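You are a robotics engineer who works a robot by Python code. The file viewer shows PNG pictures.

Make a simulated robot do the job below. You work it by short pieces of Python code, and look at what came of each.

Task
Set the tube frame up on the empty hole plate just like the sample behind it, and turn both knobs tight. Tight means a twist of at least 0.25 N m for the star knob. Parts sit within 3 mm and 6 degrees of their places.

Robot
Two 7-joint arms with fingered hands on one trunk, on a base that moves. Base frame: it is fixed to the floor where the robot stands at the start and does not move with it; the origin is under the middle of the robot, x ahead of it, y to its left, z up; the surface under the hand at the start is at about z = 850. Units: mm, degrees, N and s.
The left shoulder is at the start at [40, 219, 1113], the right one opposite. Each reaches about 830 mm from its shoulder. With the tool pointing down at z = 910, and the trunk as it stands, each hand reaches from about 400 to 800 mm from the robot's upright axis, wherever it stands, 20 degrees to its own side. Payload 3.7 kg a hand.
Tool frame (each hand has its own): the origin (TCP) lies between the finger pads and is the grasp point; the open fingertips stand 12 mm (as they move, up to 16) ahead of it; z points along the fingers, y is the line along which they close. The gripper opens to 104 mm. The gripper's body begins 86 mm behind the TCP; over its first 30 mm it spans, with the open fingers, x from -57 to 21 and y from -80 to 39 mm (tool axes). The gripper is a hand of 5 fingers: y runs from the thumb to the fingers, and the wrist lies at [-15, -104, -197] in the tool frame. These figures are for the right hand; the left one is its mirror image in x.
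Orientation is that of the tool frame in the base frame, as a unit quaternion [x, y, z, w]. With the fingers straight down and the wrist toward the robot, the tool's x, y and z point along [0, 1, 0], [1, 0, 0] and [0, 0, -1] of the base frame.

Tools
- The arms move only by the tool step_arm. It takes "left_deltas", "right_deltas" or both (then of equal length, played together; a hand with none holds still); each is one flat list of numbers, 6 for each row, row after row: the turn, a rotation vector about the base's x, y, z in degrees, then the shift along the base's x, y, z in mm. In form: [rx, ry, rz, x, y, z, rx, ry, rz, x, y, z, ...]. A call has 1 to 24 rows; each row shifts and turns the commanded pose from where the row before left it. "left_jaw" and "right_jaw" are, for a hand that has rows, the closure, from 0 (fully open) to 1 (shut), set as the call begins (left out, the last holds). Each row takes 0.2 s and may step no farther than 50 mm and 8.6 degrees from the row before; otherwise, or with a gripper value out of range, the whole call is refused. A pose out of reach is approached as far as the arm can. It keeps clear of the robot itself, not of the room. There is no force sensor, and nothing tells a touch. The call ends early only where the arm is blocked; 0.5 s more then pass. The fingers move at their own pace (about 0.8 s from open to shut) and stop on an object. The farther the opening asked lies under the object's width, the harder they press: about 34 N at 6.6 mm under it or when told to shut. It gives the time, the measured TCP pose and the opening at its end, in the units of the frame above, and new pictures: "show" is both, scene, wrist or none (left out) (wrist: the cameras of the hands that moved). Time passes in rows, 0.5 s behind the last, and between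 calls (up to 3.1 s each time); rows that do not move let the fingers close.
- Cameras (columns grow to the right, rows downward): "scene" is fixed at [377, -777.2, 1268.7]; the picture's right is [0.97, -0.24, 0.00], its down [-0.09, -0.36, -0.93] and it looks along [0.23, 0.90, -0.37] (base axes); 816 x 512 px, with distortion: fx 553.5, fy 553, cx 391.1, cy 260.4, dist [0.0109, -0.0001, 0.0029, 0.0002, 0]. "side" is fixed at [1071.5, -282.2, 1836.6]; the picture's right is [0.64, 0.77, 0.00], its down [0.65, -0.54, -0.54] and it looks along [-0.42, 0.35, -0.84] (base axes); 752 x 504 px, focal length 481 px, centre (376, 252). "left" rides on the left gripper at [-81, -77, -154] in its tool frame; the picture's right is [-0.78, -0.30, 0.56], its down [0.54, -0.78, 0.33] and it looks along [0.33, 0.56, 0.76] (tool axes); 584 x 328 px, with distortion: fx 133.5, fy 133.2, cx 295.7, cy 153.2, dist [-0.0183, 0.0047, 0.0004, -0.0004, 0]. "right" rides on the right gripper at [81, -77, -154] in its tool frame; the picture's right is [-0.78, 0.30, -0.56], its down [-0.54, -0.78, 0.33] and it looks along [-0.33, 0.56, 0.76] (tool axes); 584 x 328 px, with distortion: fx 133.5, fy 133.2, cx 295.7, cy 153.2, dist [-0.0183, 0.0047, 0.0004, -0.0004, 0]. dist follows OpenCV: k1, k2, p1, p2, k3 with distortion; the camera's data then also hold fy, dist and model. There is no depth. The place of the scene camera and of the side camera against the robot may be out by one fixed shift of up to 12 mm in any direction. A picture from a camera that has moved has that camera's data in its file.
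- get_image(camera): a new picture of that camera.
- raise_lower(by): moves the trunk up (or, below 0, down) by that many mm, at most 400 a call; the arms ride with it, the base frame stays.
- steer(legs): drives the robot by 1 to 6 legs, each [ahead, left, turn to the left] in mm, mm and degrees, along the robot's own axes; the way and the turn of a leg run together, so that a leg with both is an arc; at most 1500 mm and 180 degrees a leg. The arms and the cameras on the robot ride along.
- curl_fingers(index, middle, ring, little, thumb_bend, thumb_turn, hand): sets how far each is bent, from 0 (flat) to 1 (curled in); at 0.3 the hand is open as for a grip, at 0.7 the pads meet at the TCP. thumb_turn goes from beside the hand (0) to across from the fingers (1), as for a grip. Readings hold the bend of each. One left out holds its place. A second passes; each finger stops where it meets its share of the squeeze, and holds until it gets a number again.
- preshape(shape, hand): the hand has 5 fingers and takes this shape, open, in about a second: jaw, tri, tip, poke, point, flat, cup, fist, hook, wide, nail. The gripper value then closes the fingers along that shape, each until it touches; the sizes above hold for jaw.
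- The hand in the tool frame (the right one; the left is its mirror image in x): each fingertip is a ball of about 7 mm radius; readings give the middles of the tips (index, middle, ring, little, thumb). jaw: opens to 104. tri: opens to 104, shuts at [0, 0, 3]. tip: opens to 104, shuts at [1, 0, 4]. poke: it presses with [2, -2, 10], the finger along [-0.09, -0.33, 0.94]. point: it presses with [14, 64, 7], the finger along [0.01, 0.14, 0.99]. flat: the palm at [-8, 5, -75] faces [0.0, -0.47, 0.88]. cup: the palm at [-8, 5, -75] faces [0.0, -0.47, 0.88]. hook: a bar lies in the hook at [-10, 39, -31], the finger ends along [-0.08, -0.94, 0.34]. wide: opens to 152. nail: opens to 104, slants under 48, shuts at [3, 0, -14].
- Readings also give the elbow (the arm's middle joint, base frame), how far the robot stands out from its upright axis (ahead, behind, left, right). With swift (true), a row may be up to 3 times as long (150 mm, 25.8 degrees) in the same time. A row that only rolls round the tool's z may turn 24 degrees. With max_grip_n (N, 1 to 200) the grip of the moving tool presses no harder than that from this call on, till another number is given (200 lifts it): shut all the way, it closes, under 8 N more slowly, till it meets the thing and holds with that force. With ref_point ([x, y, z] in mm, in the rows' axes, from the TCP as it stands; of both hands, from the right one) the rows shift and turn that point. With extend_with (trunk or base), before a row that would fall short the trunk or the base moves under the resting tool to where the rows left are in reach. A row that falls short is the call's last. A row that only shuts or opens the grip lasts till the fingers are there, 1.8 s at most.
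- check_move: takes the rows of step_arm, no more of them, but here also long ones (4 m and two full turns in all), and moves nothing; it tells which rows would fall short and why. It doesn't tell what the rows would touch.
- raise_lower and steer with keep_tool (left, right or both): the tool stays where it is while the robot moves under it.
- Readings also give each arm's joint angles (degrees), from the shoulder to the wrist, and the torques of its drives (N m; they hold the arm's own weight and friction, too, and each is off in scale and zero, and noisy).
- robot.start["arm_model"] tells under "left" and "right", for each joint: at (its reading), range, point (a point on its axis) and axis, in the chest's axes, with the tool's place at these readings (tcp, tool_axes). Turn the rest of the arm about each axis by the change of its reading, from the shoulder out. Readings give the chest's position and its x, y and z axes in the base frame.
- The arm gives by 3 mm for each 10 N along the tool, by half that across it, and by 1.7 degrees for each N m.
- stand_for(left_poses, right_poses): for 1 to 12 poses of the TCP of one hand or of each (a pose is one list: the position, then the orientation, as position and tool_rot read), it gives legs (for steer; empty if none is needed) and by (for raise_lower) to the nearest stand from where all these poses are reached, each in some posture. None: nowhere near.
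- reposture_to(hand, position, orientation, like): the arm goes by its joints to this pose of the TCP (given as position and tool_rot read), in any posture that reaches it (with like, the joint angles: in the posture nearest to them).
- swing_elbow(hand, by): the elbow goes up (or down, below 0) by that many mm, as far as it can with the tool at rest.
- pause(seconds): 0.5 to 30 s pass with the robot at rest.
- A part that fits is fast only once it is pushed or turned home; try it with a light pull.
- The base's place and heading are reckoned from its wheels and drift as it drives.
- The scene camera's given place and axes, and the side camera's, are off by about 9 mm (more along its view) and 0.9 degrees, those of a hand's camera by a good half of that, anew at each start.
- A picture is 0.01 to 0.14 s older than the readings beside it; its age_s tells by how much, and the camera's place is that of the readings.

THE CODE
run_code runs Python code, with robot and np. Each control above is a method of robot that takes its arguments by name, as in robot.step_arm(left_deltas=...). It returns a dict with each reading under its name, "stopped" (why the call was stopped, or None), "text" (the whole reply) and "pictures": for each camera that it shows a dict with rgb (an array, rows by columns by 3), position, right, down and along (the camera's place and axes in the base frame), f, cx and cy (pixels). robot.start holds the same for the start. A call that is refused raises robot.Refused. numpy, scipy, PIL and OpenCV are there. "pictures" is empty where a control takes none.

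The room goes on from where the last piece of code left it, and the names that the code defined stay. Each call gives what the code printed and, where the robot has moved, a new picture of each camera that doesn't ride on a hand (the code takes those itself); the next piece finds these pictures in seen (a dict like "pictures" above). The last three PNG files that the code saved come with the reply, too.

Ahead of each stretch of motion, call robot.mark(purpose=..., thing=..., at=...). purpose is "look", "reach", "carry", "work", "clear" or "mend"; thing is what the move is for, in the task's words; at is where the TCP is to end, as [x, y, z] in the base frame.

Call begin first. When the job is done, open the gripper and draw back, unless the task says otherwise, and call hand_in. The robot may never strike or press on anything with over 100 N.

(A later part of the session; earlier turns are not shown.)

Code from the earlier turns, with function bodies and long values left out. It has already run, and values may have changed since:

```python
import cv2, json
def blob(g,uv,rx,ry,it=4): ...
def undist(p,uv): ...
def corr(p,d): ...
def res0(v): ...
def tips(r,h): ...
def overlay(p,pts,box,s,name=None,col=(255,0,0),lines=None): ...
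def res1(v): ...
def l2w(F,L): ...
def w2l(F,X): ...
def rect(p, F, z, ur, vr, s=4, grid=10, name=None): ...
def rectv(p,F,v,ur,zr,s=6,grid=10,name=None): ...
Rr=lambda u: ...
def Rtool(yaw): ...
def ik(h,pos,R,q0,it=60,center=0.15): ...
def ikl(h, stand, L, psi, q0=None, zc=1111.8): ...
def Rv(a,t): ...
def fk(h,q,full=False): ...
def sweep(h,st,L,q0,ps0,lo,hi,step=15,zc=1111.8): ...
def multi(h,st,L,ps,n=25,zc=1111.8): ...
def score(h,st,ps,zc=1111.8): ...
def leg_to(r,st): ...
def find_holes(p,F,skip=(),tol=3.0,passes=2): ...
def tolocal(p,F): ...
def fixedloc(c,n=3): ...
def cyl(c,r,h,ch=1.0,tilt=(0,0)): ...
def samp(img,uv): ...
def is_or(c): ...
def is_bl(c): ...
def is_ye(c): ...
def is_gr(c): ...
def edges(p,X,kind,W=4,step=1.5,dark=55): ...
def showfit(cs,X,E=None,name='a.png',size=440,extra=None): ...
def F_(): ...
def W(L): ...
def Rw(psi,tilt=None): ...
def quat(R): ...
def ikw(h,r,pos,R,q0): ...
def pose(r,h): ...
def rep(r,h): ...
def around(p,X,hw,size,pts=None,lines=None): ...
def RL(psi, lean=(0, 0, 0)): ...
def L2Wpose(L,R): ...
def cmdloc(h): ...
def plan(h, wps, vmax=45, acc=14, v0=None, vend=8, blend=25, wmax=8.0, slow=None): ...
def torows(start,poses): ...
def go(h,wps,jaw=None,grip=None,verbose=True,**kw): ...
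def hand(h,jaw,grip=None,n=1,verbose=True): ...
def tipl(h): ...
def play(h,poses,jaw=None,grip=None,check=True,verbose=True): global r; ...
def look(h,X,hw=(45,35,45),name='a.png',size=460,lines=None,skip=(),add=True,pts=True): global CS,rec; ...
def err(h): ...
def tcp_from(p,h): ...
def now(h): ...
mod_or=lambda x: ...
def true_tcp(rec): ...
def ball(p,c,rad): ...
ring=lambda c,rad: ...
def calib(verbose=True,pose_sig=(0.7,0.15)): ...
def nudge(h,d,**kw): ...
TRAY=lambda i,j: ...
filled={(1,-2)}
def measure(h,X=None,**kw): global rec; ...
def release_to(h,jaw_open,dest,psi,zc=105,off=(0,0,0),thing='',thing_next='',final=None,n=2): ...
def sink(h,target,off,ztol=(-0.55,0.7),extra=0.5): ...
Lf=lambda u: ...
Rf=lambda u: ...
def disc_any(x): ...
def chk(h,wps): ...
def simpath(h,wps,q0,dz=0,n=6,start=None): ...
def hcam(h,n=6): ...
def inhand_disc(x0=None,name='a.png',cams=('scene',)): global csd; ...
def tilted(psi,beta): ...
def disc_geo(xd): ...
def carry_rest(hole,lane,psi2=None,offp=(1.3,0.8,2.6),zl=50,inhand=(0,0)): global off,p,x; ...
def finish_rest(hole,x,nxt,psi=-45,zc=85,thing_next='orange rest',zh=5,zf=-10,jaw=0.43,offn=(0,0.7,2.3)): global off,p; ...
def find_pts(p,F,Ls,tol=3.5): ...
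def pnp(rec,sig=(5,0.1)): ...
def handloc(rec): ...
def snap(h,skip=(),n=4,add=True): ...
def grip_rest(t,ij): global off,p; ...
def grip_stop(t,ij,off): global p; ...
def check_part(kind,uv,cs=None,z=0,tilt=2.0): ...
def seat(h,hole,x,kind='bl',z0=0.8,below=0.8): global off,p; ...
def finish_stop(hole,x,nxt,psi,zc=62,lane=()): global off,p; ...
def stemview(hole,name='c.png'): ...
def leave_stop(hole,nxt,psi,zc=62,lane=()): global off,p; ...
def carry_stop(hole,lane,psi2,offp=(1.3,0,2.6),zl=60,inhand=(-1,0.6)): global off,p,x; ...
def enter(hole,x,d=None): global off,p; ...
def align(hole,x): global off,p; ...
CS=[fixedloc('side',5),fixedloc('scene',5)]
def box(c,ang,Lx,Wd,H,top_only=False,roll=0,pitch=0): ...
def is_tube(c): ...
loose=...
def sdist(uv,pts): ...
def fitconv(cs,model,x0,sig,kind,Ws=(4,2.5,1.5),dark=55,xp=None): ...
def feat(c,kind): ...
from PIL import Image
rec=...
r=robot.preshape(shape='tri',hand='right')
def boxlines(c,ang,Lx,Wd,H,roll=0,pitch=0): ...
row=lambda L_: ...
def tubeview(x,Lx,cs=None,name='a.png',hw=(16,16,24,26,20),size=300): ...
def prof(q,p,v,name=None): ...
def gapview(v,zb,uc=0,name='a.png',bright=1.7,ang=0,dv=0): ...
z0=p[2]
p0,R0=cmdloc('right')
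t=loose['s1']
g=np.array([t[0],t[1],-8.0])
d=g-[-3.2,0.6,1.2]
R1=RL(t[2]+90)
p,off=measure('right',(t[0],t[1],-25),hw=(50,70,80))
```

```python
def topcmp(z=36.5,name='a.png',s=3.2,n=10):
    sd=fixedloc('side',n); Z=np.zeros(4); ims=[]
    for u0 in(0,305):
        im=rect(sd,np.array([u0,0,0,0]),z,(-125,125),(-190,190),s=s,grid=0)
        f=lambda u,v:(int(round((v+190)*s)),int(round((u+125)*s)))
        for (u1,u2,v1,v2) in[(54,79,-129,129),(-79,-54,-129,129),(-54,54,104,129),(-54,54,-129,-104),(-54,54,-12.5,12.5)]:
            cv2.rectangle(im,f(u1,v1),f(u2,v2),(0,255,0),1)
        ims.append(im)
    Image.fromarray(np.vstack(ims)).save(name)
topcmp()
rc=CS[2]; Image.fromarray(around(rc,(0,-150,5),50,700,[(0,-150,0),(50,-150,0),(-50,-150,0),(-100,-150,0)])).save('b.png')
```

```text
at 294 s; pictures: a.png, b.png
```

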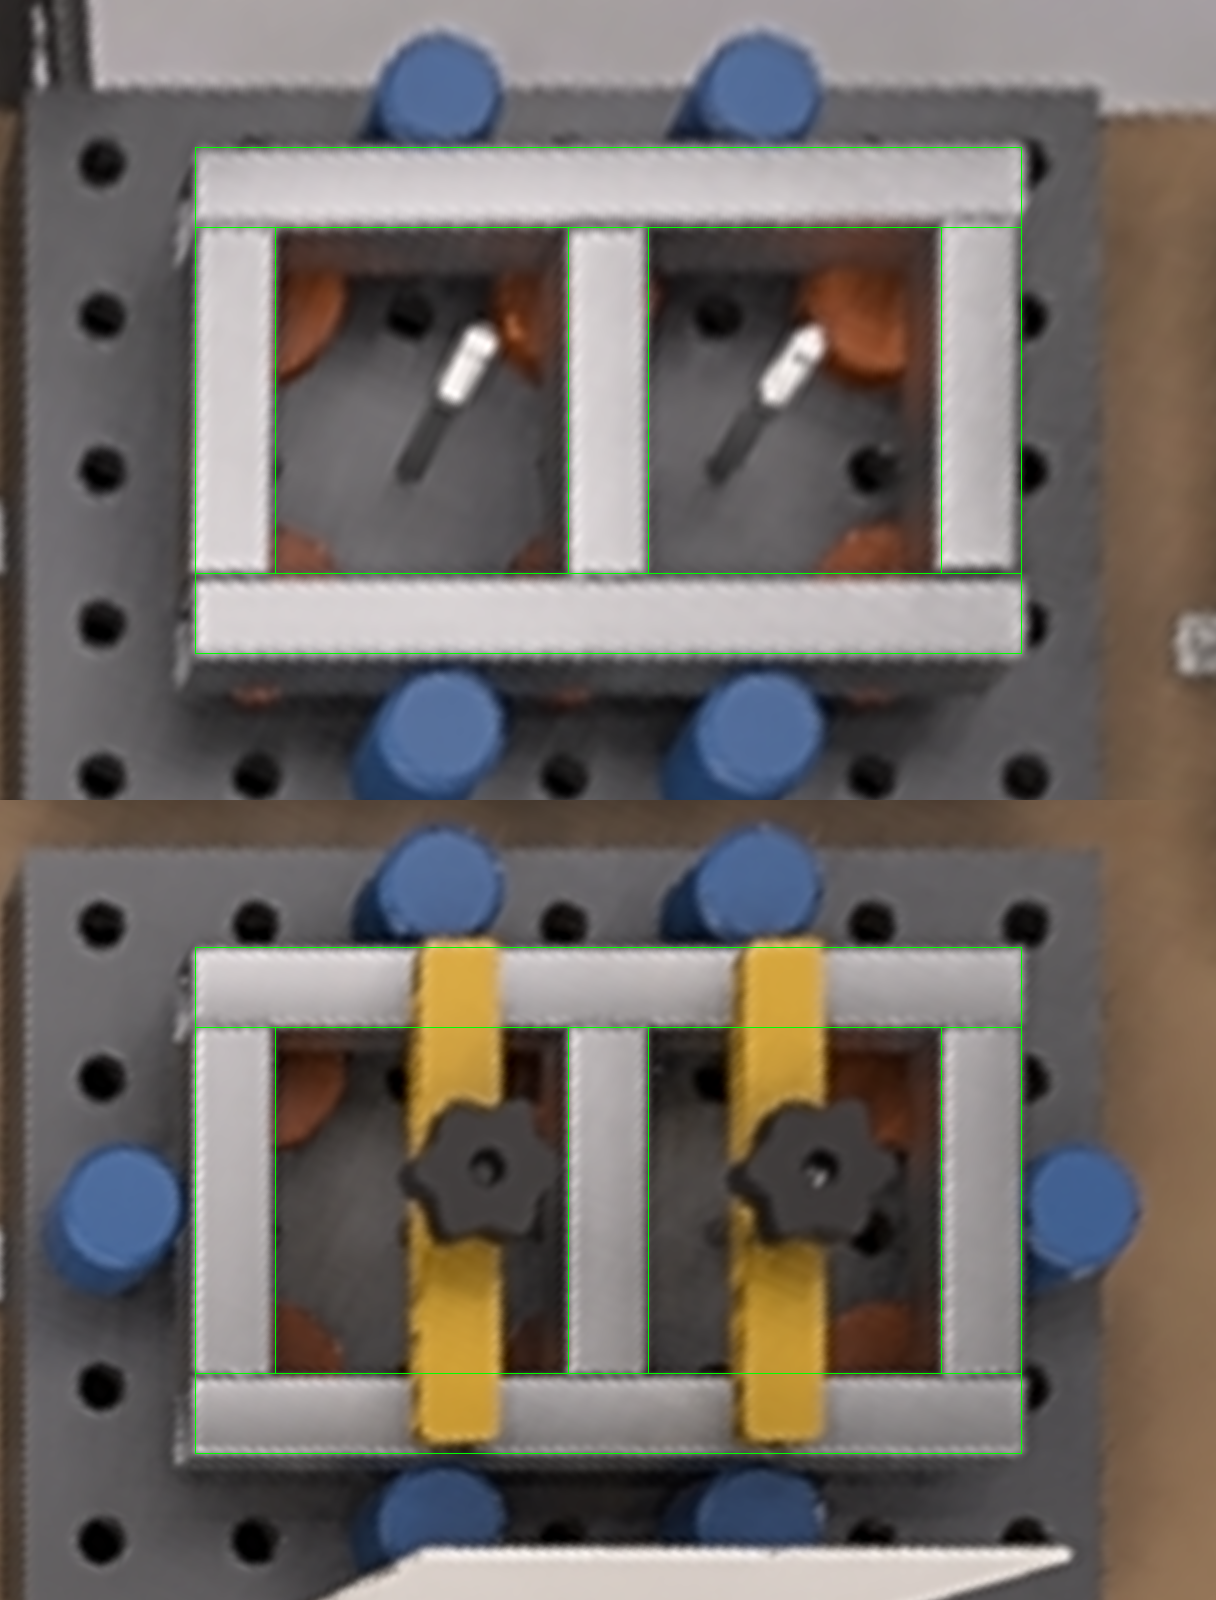

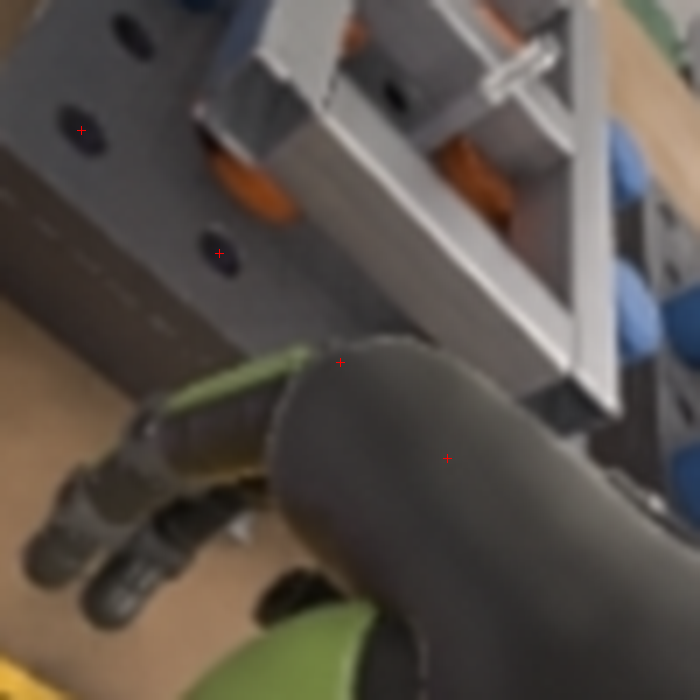

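```python
filled|={(i,j) for i in(-1,0,1) for j in(-2,-1,0,1,2)}|{(2,0),(-2,0)}
t=TRAY(2,0); robot.mark(purpose='reach',thing='blue stop',at=W((t[0],t[1],-2)).tolist())
d=np.array([t[0],t[1],22])-(-0.3,0.3,1.8)
go('left',[((d[0],d[1],60),RL(-10)),(d,RL(-10))],jaw=0.48,v0=8,vend=5,blend=30,acc=12)
p,off=measure('left',(t[0],t[1],0),hw=(35,30,40)); print(len(rec.get('o2',[])))
x,X,E=check_part('bl',t,z=-23); showfit(CS,X,E,'b.png')
```

```text
left t 295.4 stop None pos [ 73.   280.05  19.85] psi -10.15 z-lean [0. 0.] gap 54.7 q [ 66.  60. -56.  85.  80. -64.  -6.] bend [0.49, 0.49, 0.95, 0.96, 0.48, 1.0]
   rows 7 err [-0.7   1.65 -0.35]
  true [ 72.69 280.11  20.42] off [-1.01  1.71  0.22] holes 2
5
  part [ 73.4 278.7] [ 73.16 279.36 -23.43   0.93  -0.31  18.79  32.35] [0.42 0.44 0.54 1.18 1.22] [33, 10, 55]
at 295 s; pictures: scene, side, a.png, b.png
```

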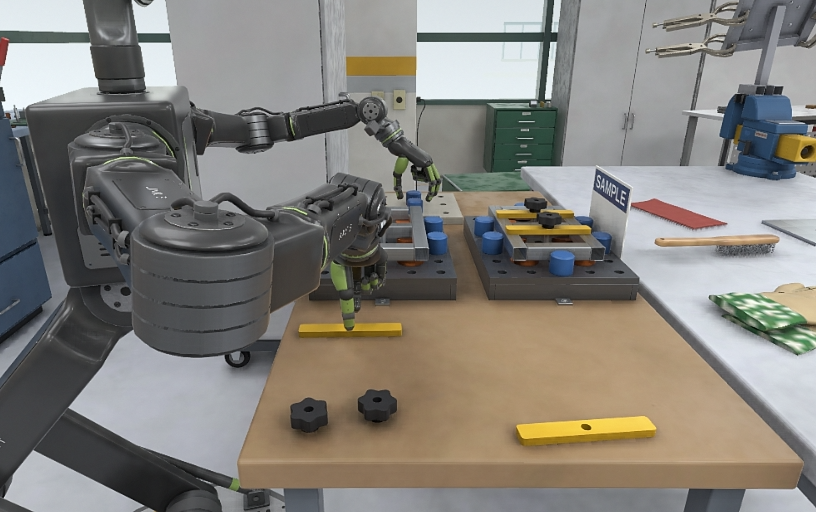

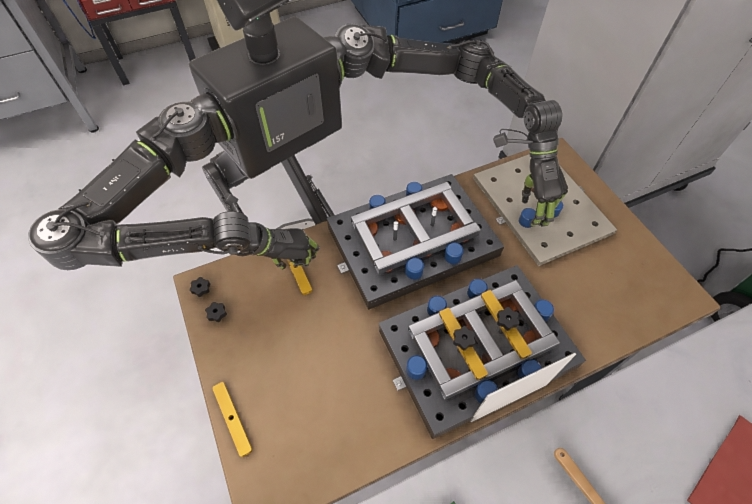

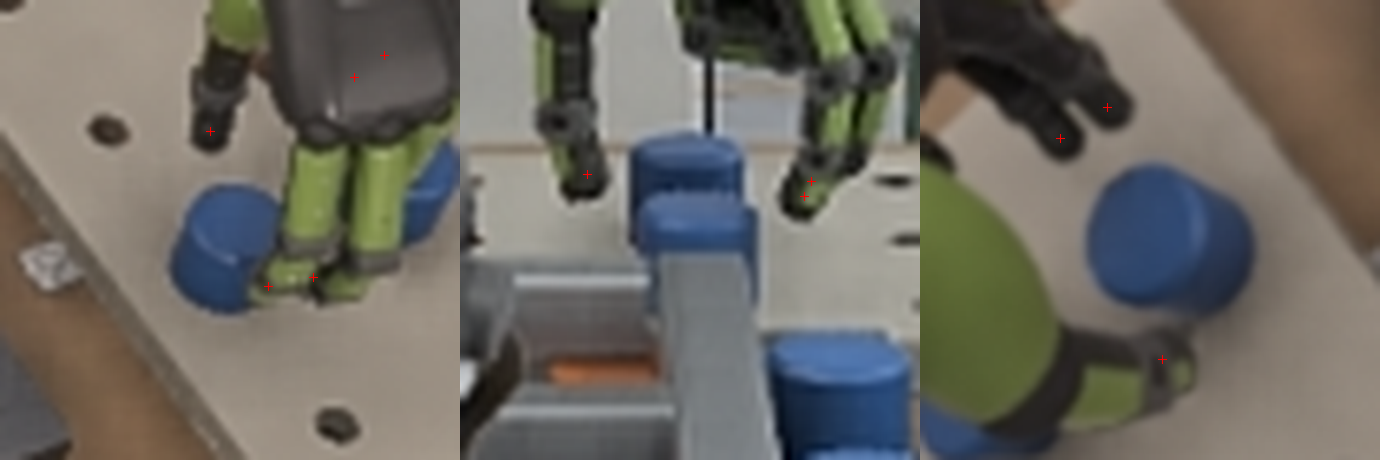

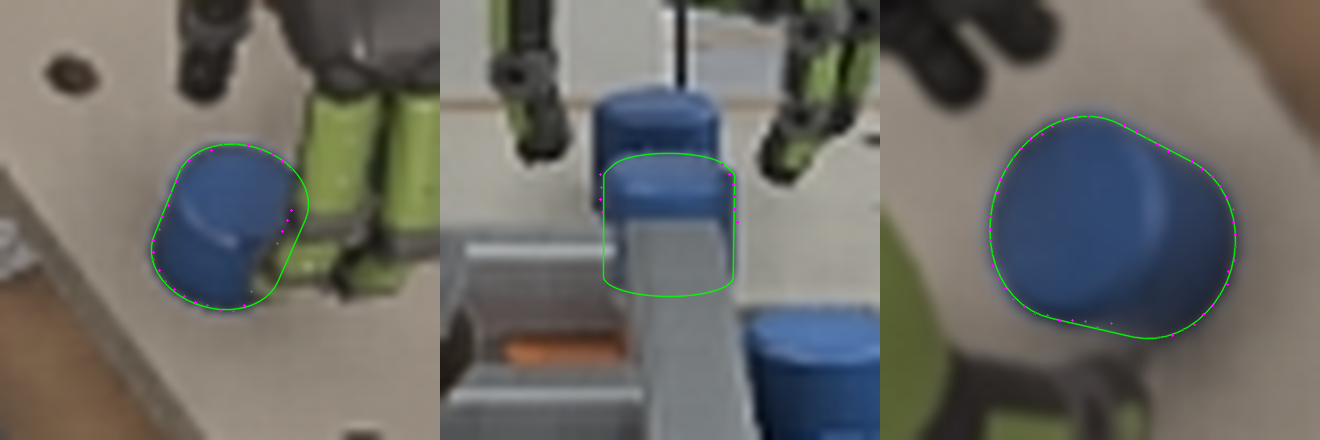

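```python
grip_stop(np.array([73.3,279.1]),(2,0),off)
hole=(0,-150)
robot.mark(purpose='carry',thing='blue stop',at=W((0,-150,21)).tolist())
p0,R0=cmdloc('left'); d=np.array([hole[0]+1,hole[1]-3.0,38.0])-[-1.0,1.0,0.5]
wps=[((p0[0],p0[1],86),R0),((45,100,86),R0),((42,-85,86),R0),((d[0],d[1],84),R0),(d,R0)]
go('left',wps,v0=2.5,acc=7,vmax=40,vend=2.5,blend=20); print(r['left_fingertips'])
p,off=measure('left',(0,-150,30),hw=(30,40,60))
x,X,E=check_part('bl',p[:2],z=p[2]-22,tilt=3); showfit(CS,X,E,'b.png')
```

```text
gap 32.3 [0.58, 0.58, 1.0, 1.0, 0.57, 1.0] [[-8.7, 21.6, 4.8], [8.7, 23.3, 3.8], [24.9, -5.0, -64.0], [35.8, -6.7, -69.5], [0.0, -24.4, 3.2]]
left t 304.2 stop None pos [   1.87 -152.06   38.55] psi -10.15 z-lean [-0.08  0.08] gap 32.1 q [ 77.  16. -75. 121.  48. -96.  71.] bend [0.58, 0.58, 1.0, 1.0, 0.57, 1.0]
   rows 20 err [-0.13  1.94  1.05]
[[-8.7, 21.6, 4.8], [8.7, 23.3, 3.8], [25.6, -5.3, -64.8], [36.3, -5.7, -71.7], [0.0, -24.4, 3.2]]
  true [   1.42 -152.11   39.04] off [-0.58  1.89  1.54] holes 3
  part [   1.42 -152.11] [   1.4  -152.65   17.95   -0.23   -1.32   18.71   32.65] [0.9  0.82 0.96 2.04 2.33] [0, 13, 43]
at 304 s; pictures: scene, side, a.png, b.png
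```

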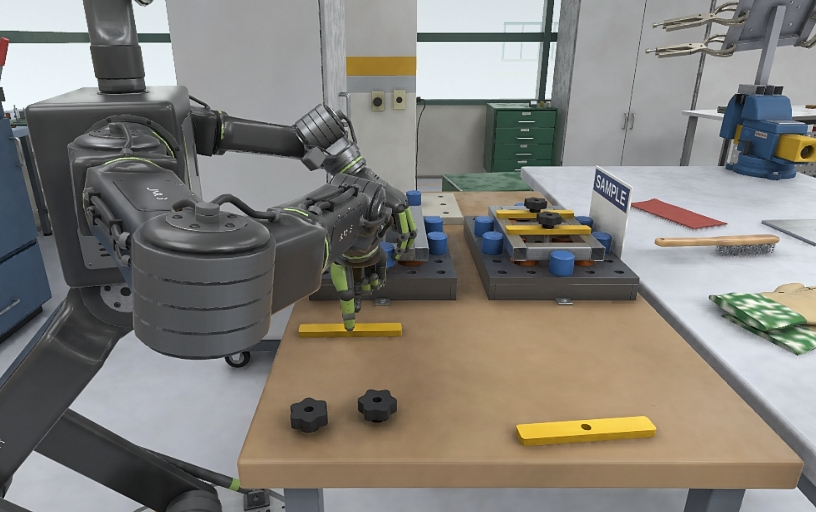

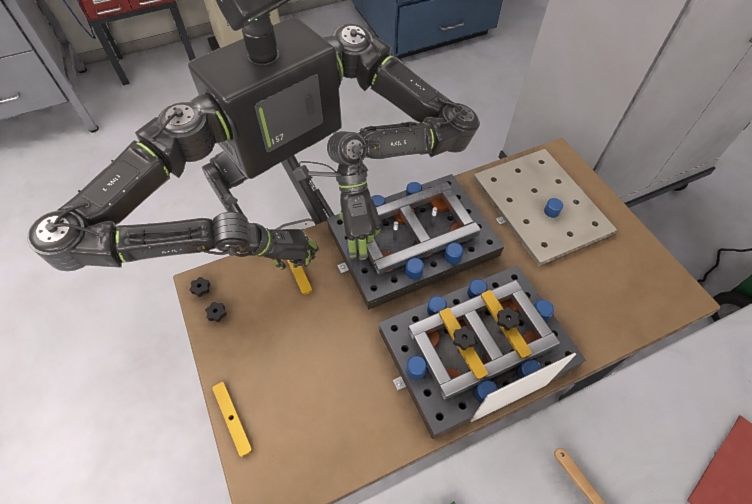

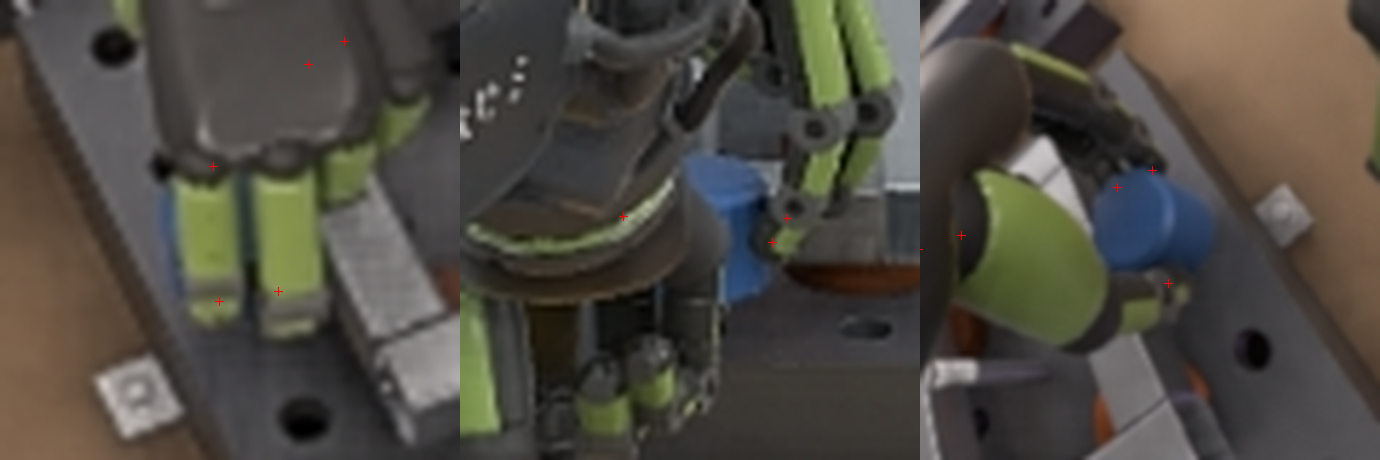

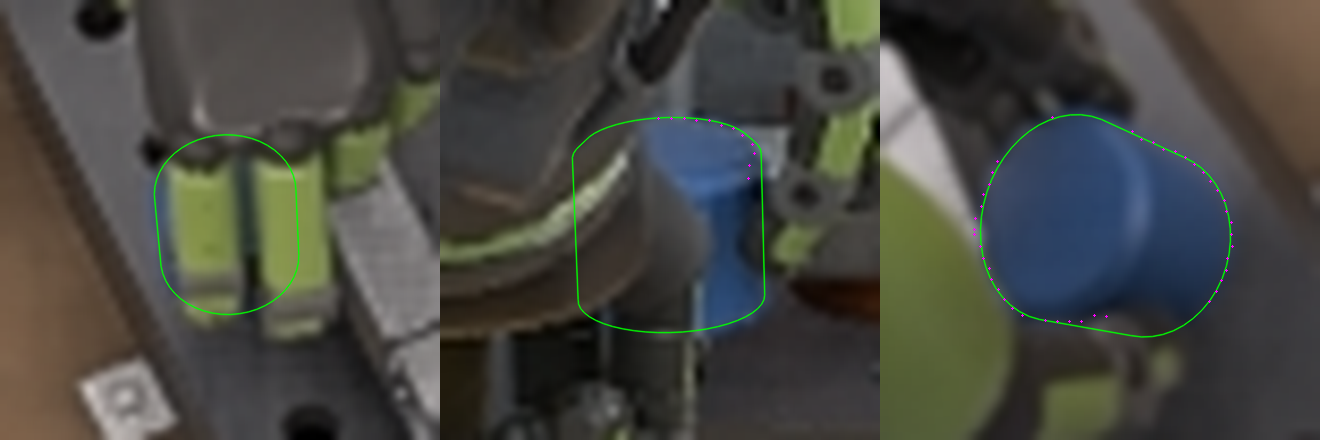

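```python
def holes_dbg(rec):
    q=handloc(rec); print([tuple(o[0]) for o in rec['o']],rec['res'].round(2).tolist())
recL=rec; holes_dbg(recL)
recR=snap('right',skip=filled|{(0,-3)},n=8,add=False); qR=handloc(recR); holes_dbg(recR)
cs=[qR,CS[1],CS[2]]
mod=lambda x:cyl(x[:3],x[5],x[6],2.0,x[3:5])
x,sd,E=fitconv(cs,mod,[1.4,-152.6,17.5,0,0,19.0,32.5],[5,5,5,2,2,0.4,0.5],'bl',dark=35); print(x,sd,[len(e) for e in E])
def brt(q,g=1.8):
    q=dict(q); q['rgb']=np.clip((q['rgb'].astype(float)-5)*g,0,255).astype(np.uint8); return q
showfit([brt(c) for c in cs],mod(x),E,'b.png',size=500,extra=[ring((0,-150,0),8),ring((-50,-150,0),8),ring((50,-150,0),8)])
hs=[ring((u,-150,0),8) for u in(-100,-50,0,50,100)]+[ring((-100,-100,0),8)]
Image.fromarray(around(brt(CS[2]),(-20,-150,0),100,1000,None,hs)).save('a.png')
```

```text
[(np.int64(-2), np.int64(-3)), (np.int64(-2), np.int64(-2)), (np.int64(-1), np.int64(-3))] [[-0.06, 0.0], [0.25, -0.01], [-0.15, 0.03]]
[(np.int64(-2), np.int64(-3)), (np.int64(-2), np.int64(-2))] [[-0.0, 0.0], [-0.04, -0.0]]
[   1.66 -152.21   17.28    0.32   -0.1    18.84   32.74] [0.35 0.38 0.37 1.12 1.13 0.16 0.44] [35, 27, 54]
at 304 s; pictures: b.png, a.png
```

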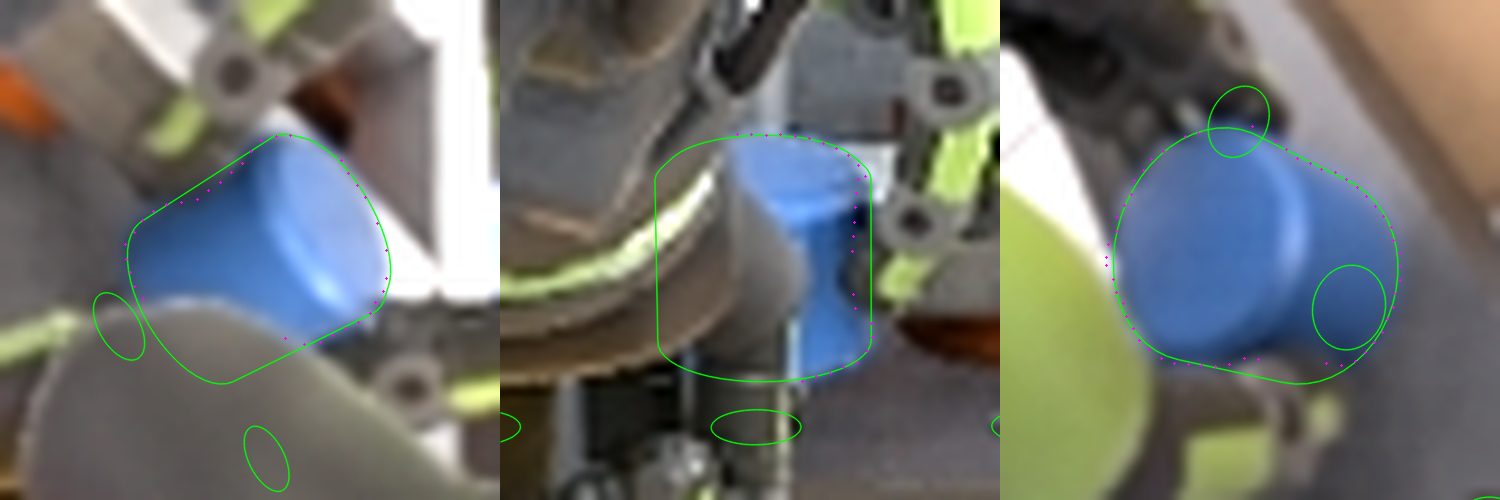

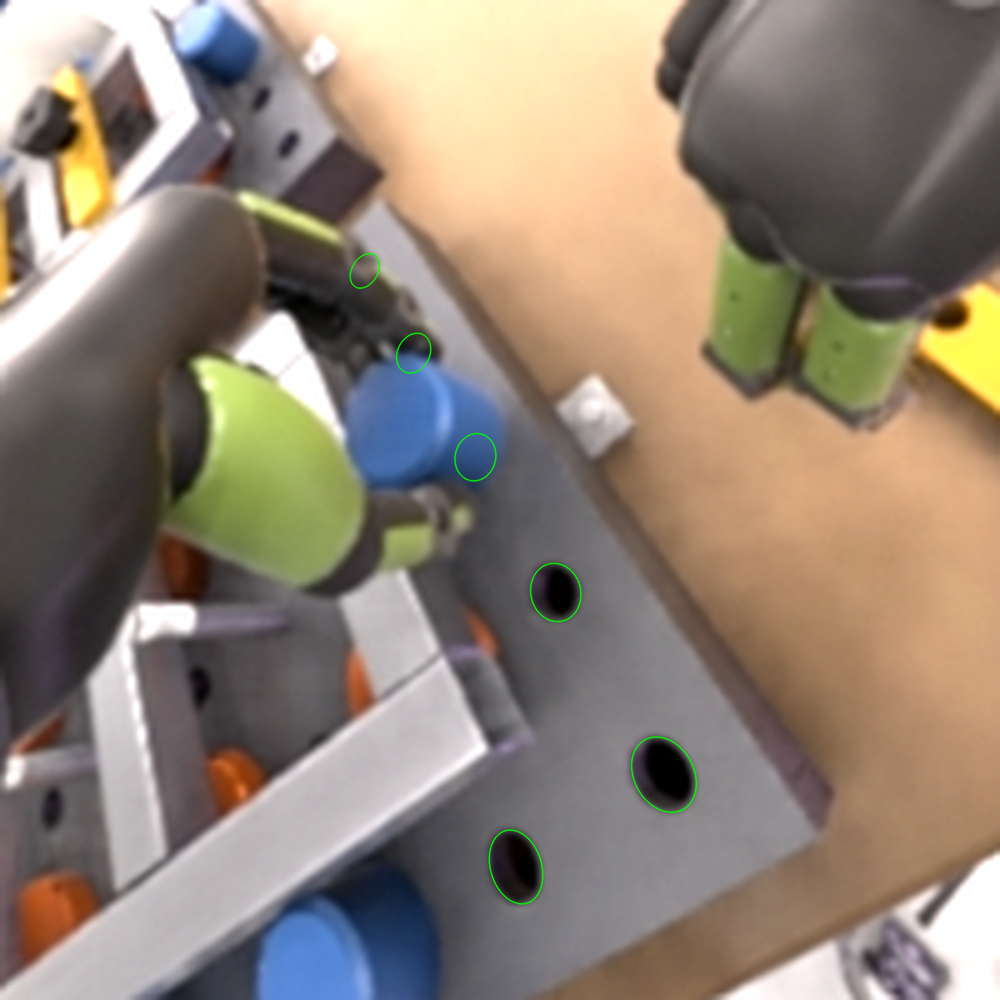

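```python
def fit3(x0,name='b.png'):
    global p,off,cs
    p,off=measure('left',(x0[0],x0[1],30),hw=(30,40,60),name=None)
    recR=snap('right',skip=filled|{(0,-3)},n=8,add=False); cs=[handloc(recR),CS[1],CS[2]]
    x,sd,E=fitconv(cs,mod,[*x0,0,0,18.9,32.6],[5,5,5,2,2,0.3,0.4],'bl',dark=35); print(x,sd[:5],[len(e) for e in E])
    showfit([brt(c) for c in cs],mod(x),E,name,size=440); return x
nudge('left',(-1.55,2.2,-3.3),vend=2,acc=2)
x=fit3((0,-150,14))
```

```text
left t 305.0 stop None pos [  -0.75 -150.67   34.15] psi -10.15 z-lean [-0.08  0.08] gap 32.1 q [ 76.  16. -76. 122.  48. -95.  71.] bend [0.58, 0.58, 1.0, 1.0, 0.57, 1.0]
   rows 2 err [-1.2   1.13 -0.05]
  true [  -0.42 -149.98   35.13] off [-0.87  1.82  0.93] holes 3
[  -0.53 -150.41   13.64    0.06    0.08   18.81   32.81] [0.37 0.36 0.37 1.08 1.11] [40, 20, 52]
at 305 s; pictures: scene, side, b.png
```

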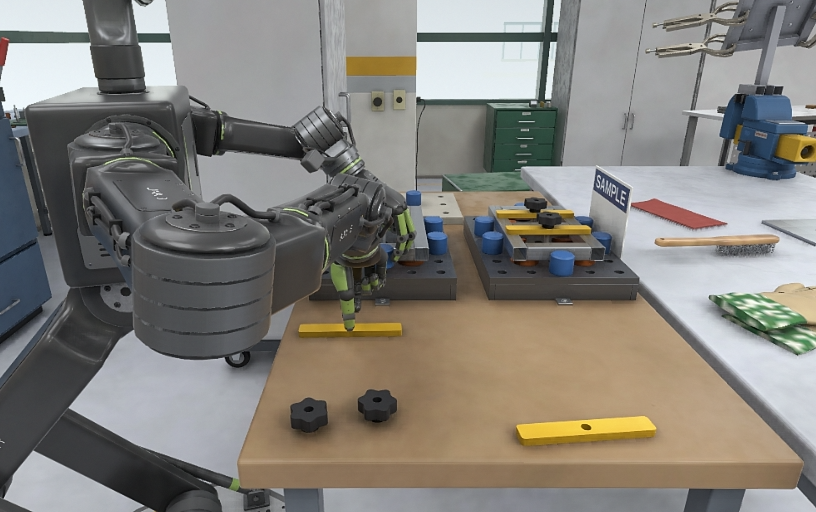

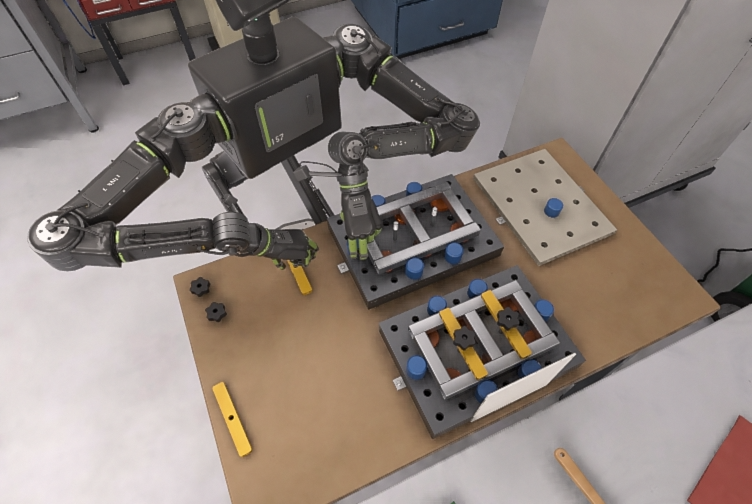

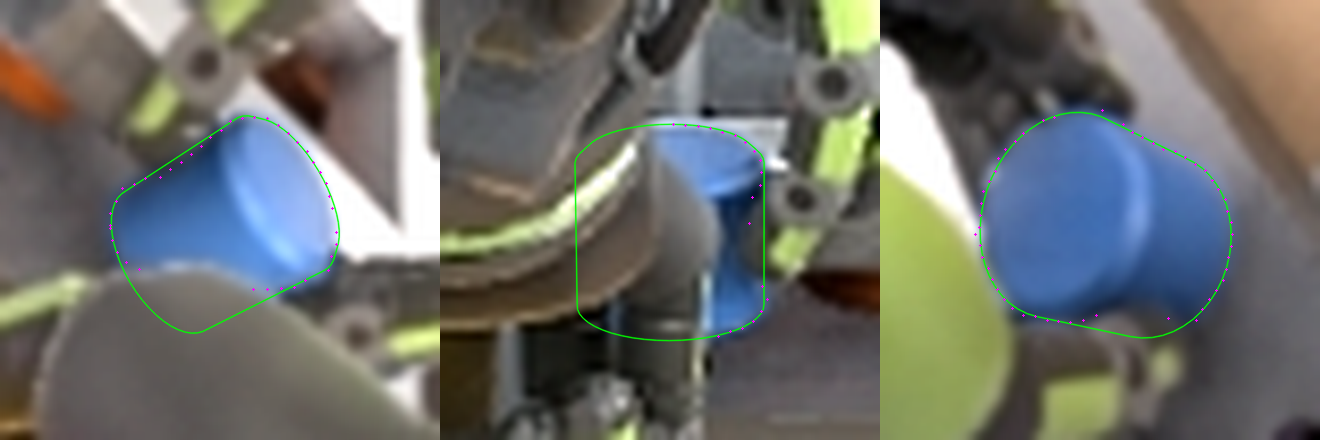

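```python
z0=p[2]; p0,R0=cmdloc('left'); d=np.array([0.5,0.35,0])
go('left',[(p0+d+[0,0,-0.5],R0),(p0+d+[0,0,-5.6],R0)],v0=1.5,vend=2,acc=1.5,blend=0.4); print(r['left_fingertips'])
x=fit3((0,-150,8.5)); print('sank',z0-p[2])
```

```text
left t 306.1 stop None pos [  -0.04 -151.41   28.65] psi -10.15 z-lean [-0.08  0.08] gap 32.1 q [ 76.  16. -76. 122.  47. -95.  71.] bend [0.58, 0.58, 1.0, 1.0, 0.57, 1.0]
   rows 3 err [-0.99  0.04  0.05]
[[-8.7, 21.6, 4.8], [8.7, 23.3, 3.8], [25.6, -5.3, -64.8], [36.3, -5.7, -71.7], [0.0, -24.4, 3.2]]
  true [  -0.39 -150.73   29.48] off [-1.34  0.72  0.88] holes 3
[   0.02 -150.78    7.58    0.19   -1.52   18.62   33.04] [0.47 0.42 0.52 1.4  1.44] [37, 25, 52]
sank 5.648730671218004
at 306 s; pictures: scene, side, b.png
```

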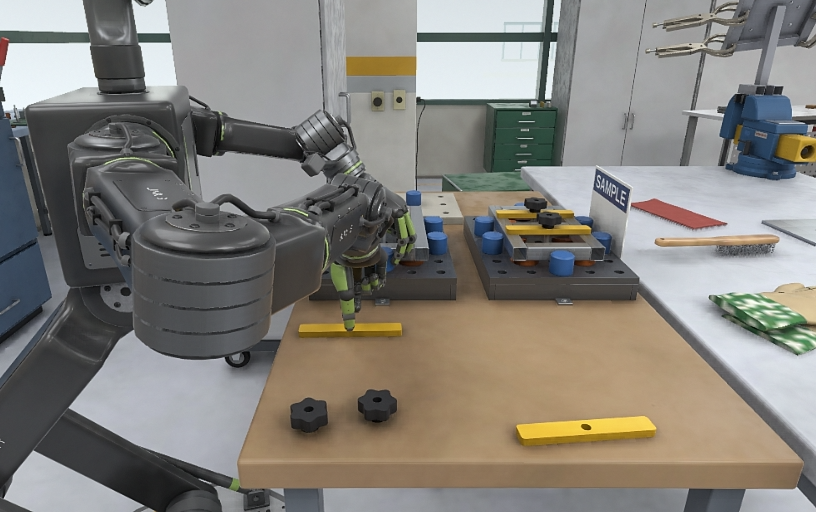

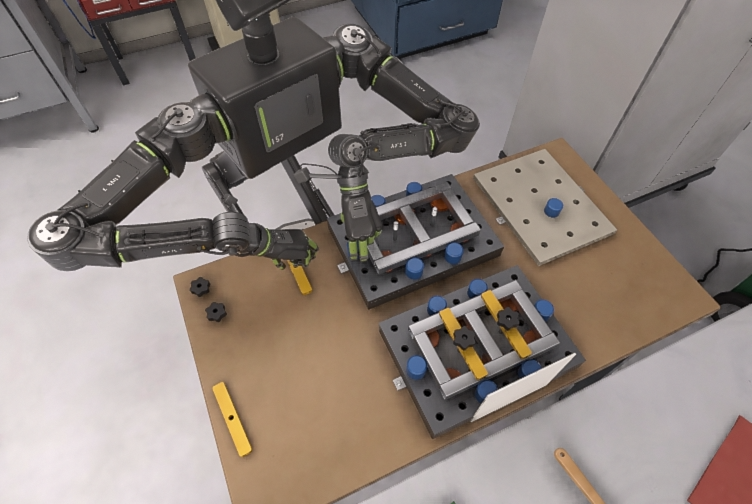

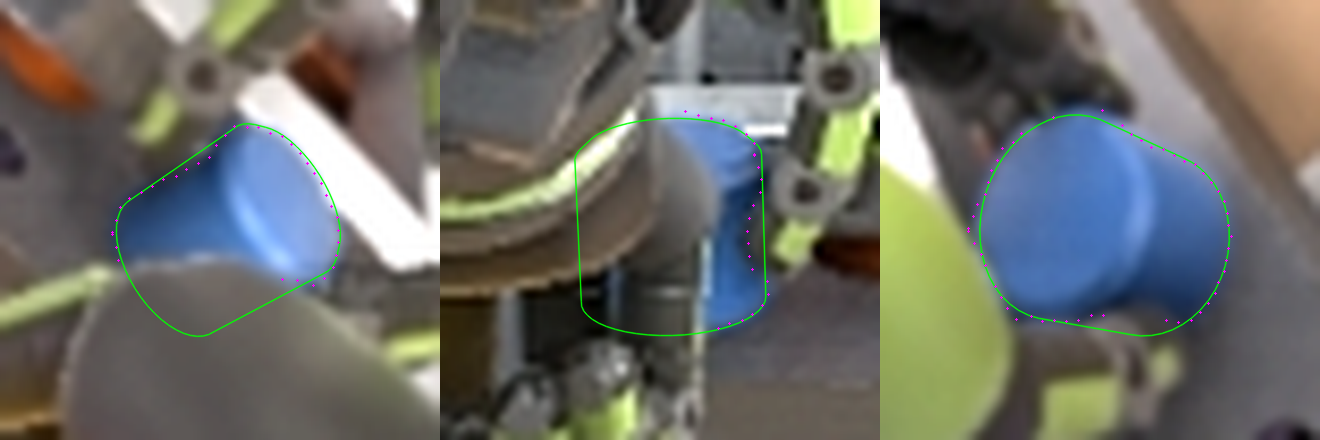

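```python
z0=p[2]
nudge('left',(0.2,0.3,-7.5),vend=3,acc=3)
x=fit3((0,-150,0.5)); print('sank',z0-p[2])
assert x[2]<2.5
filled.add((0,-3))
p0,R0=cmdloc('left'); robot.mark(purpose='clear',thing='blue stop',at=W(p0+[0,0,65]).tolist())
hand('left',0.48)
t=TRAY(2,1); robot.mark(purpose='reach',thing='blue stop',at=W((t[0],t[1],-2)).tolist())
d=np.array([t[0],t[1]+0.3,22])-(-0.8,1.5,0.5)
go('left',[((p0[0],p0[1],96),R0),((35,100,94),RL(0)),((d[0],d[1],58),RL(10)),(d,RL(10))],v0=7,vend=5,blend=22,acc=12,vmax=48)
p,off=measure('left',(t[0],t[1],0),hw=(35,30,40)); print(len(rec.get('o2',[])))
x,X,E=check_part('bl',t,z=-23); showfit(CS,X,E,'c.png')
```

```text
left t 306.8 stop None pos [  -0.15 -150.61   21.85] psi -10.15 z-lean [-0.08  0.08] gap 32.1 q [ 75.  17. -78. 122.  46. -94.  72.] bend [0.58, 0.58, 1.0, 1.0, 0.57, 1.0]
   rows 2 err [-1.3   0.54  0.75]
  true [  -0.32 -149.91   21.93] off [-1.47  1.24  0.83] holes 3
[  -0.24 -150.96   -0.01   -0.99    0.22   18.33   34.29] [0.39 0.45 0.5  1.53 1.1 ] [33, 21, 48]
sank 7.5435788292718655
left t 308.3 stop None pos [   0.07 -150.25   21.75] psi -10.15 z-lean [-0.08  0.08] gap 54.2 q [ 75.  17. -78. 122.  46. -94.  72.] bend [0.49, 0.49, 0.96, 0.97, 0.49, 1.0]
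   rows 1 err [-1.08  0.9   0.65]
left t 312.1 stop None pos [ 73.17 355.65  20.05] psi 9.73 z-lean [0.06 0.1 ] gap 54.2 q [ 68.  61. -57.  78.  72. -64.   8.] bend [0.49, 0.49, 0.95, 0.96, 0.49, 1.0]
   rows 16 err [-1.03  2.15 -1.45]
  true [ 71.61 356.22  22.22] off [-2.59  2.72  0.72] holes 1
8
  part [ 73.4 354.7] [ 73.17 355.01 -23.03  -0.37  -0.29  18.7   32.02] [0.29 0.37 0.45 1.17 0.95] [40, 37, 57]
at 312 s; pictures: scene, side, b.png, a.png, c.png
```

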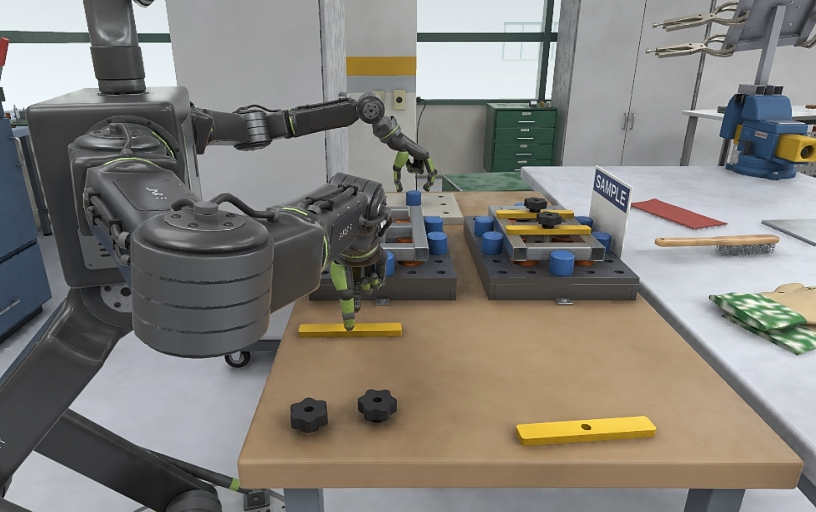

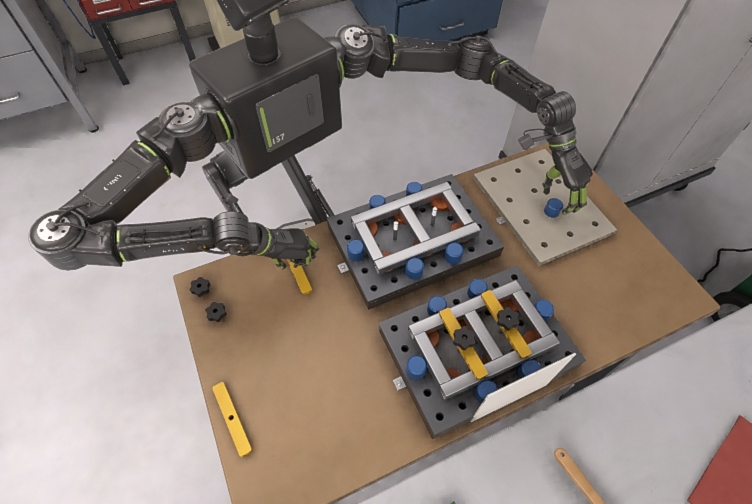

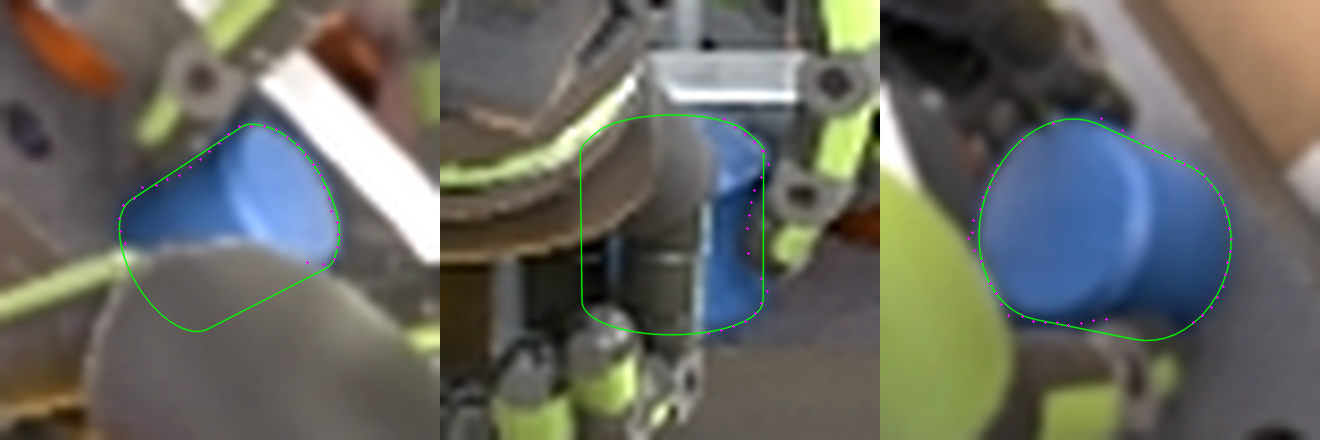

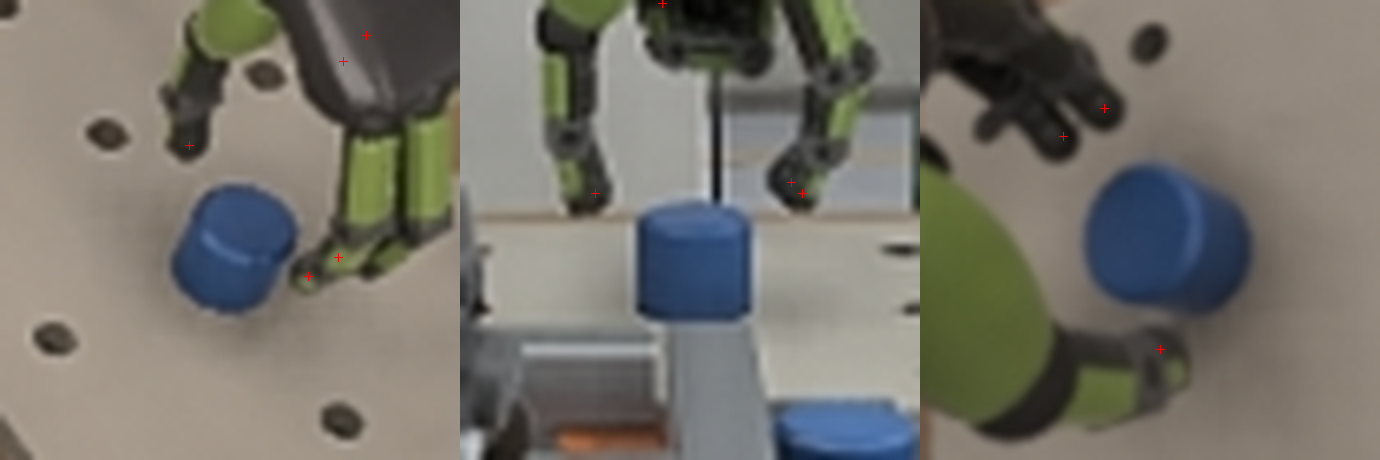

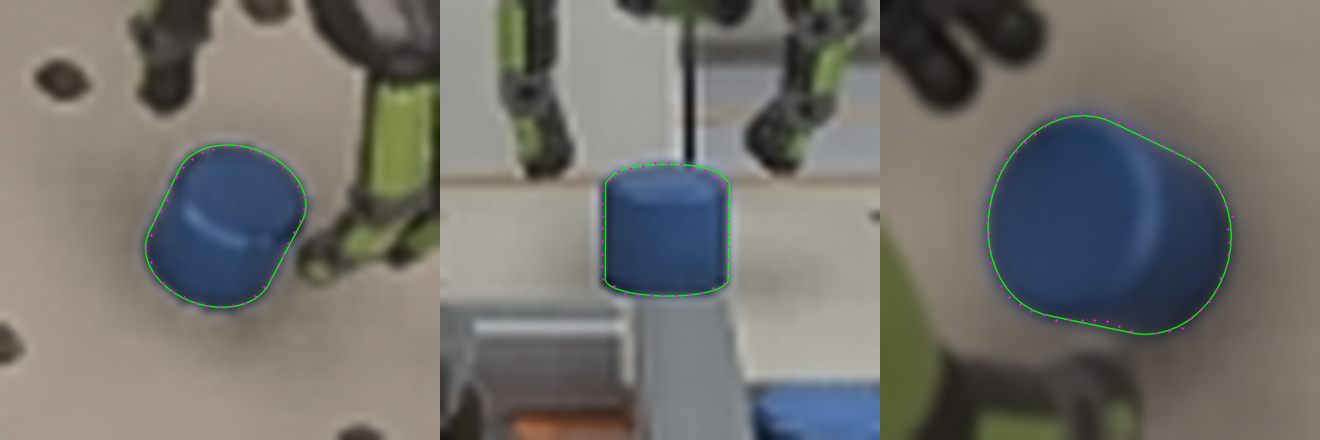

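```python
grip_stop(np.array([73.2,354.9]),(2,1),np.array([-2.2,2.4,0.4]))
hole=(0,150)
robot.mark(purpose='carry',thing='blue stop',at=W((0,150,21)).tolist())
p0,R0=cmdloc('left'); d=np.array([hole[0]+0.3,hole[1]+2.8,37.5])-[-1.5,1.8,0.8]
wps=[((p0[0],p0[1],56),R0),((d[0]+4,d[1]+14,52),R0),(d,R0)]
go('left',wps,v0=2.5,acc=7,vmax=40,vend=2.5,blend=22); print(r['left_fingertips'])
p,off=measure('left',(0,150,30),hw=(30,40,60))
x,X,E=check_part('bl',p[:2],z=p[2]-22,tilt=3); showfit([brt(c,1.5) for c in CS],X,E,'b.png'); holes_dbg(rec)
```

```text
gap 31.6 [0.6, 0.58, 0.99, 1.0, 0.56, 1.0] [[-8.7, 19.6, 3.5], [8.8, 23.1, 4.5], [25.2, -6.9, -61.1], [36.0, -7.0, -67.2], [0.6, -27.6, 3.8]]
left t 318.7 stop None pos [  2.35 150.71  37.95] psi 9.73 z-lean [0.06 0.1 ] gap 32.6 q [ 66.  63. -60. 123.  57. -80.  51.] bend [0.6, 0.58, 1.0, 1.0, 0.56, 1.0]
   rows 12 err [ 0.55 -0.29  1.25]
[[-8.0, 20.0, 4.3], [7.5, 22.4, 3.8], [24.1, -3.7, -65.2], [37.0, -5.1, -70.5], [0.2, -26.5, 3.5]]
  true [  0.71 150.86  37.36] off [-1.09 -0.14  0.66] holes 2
  part [  0.71 150.86] [  1.76 147.32  29.66  -8.67 -19.12  15.91  26.11] [0.97 0.83 1.2  5.75 3.51] [18, 7, 24]
[(np.int64(-2), np.int64(2)), (np.int64(-2), np.int64(3))] [[-0.05, -0.0], [0.05, 0.02]]
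at 319 s; pictures: scene, side, a.png, b.png
```

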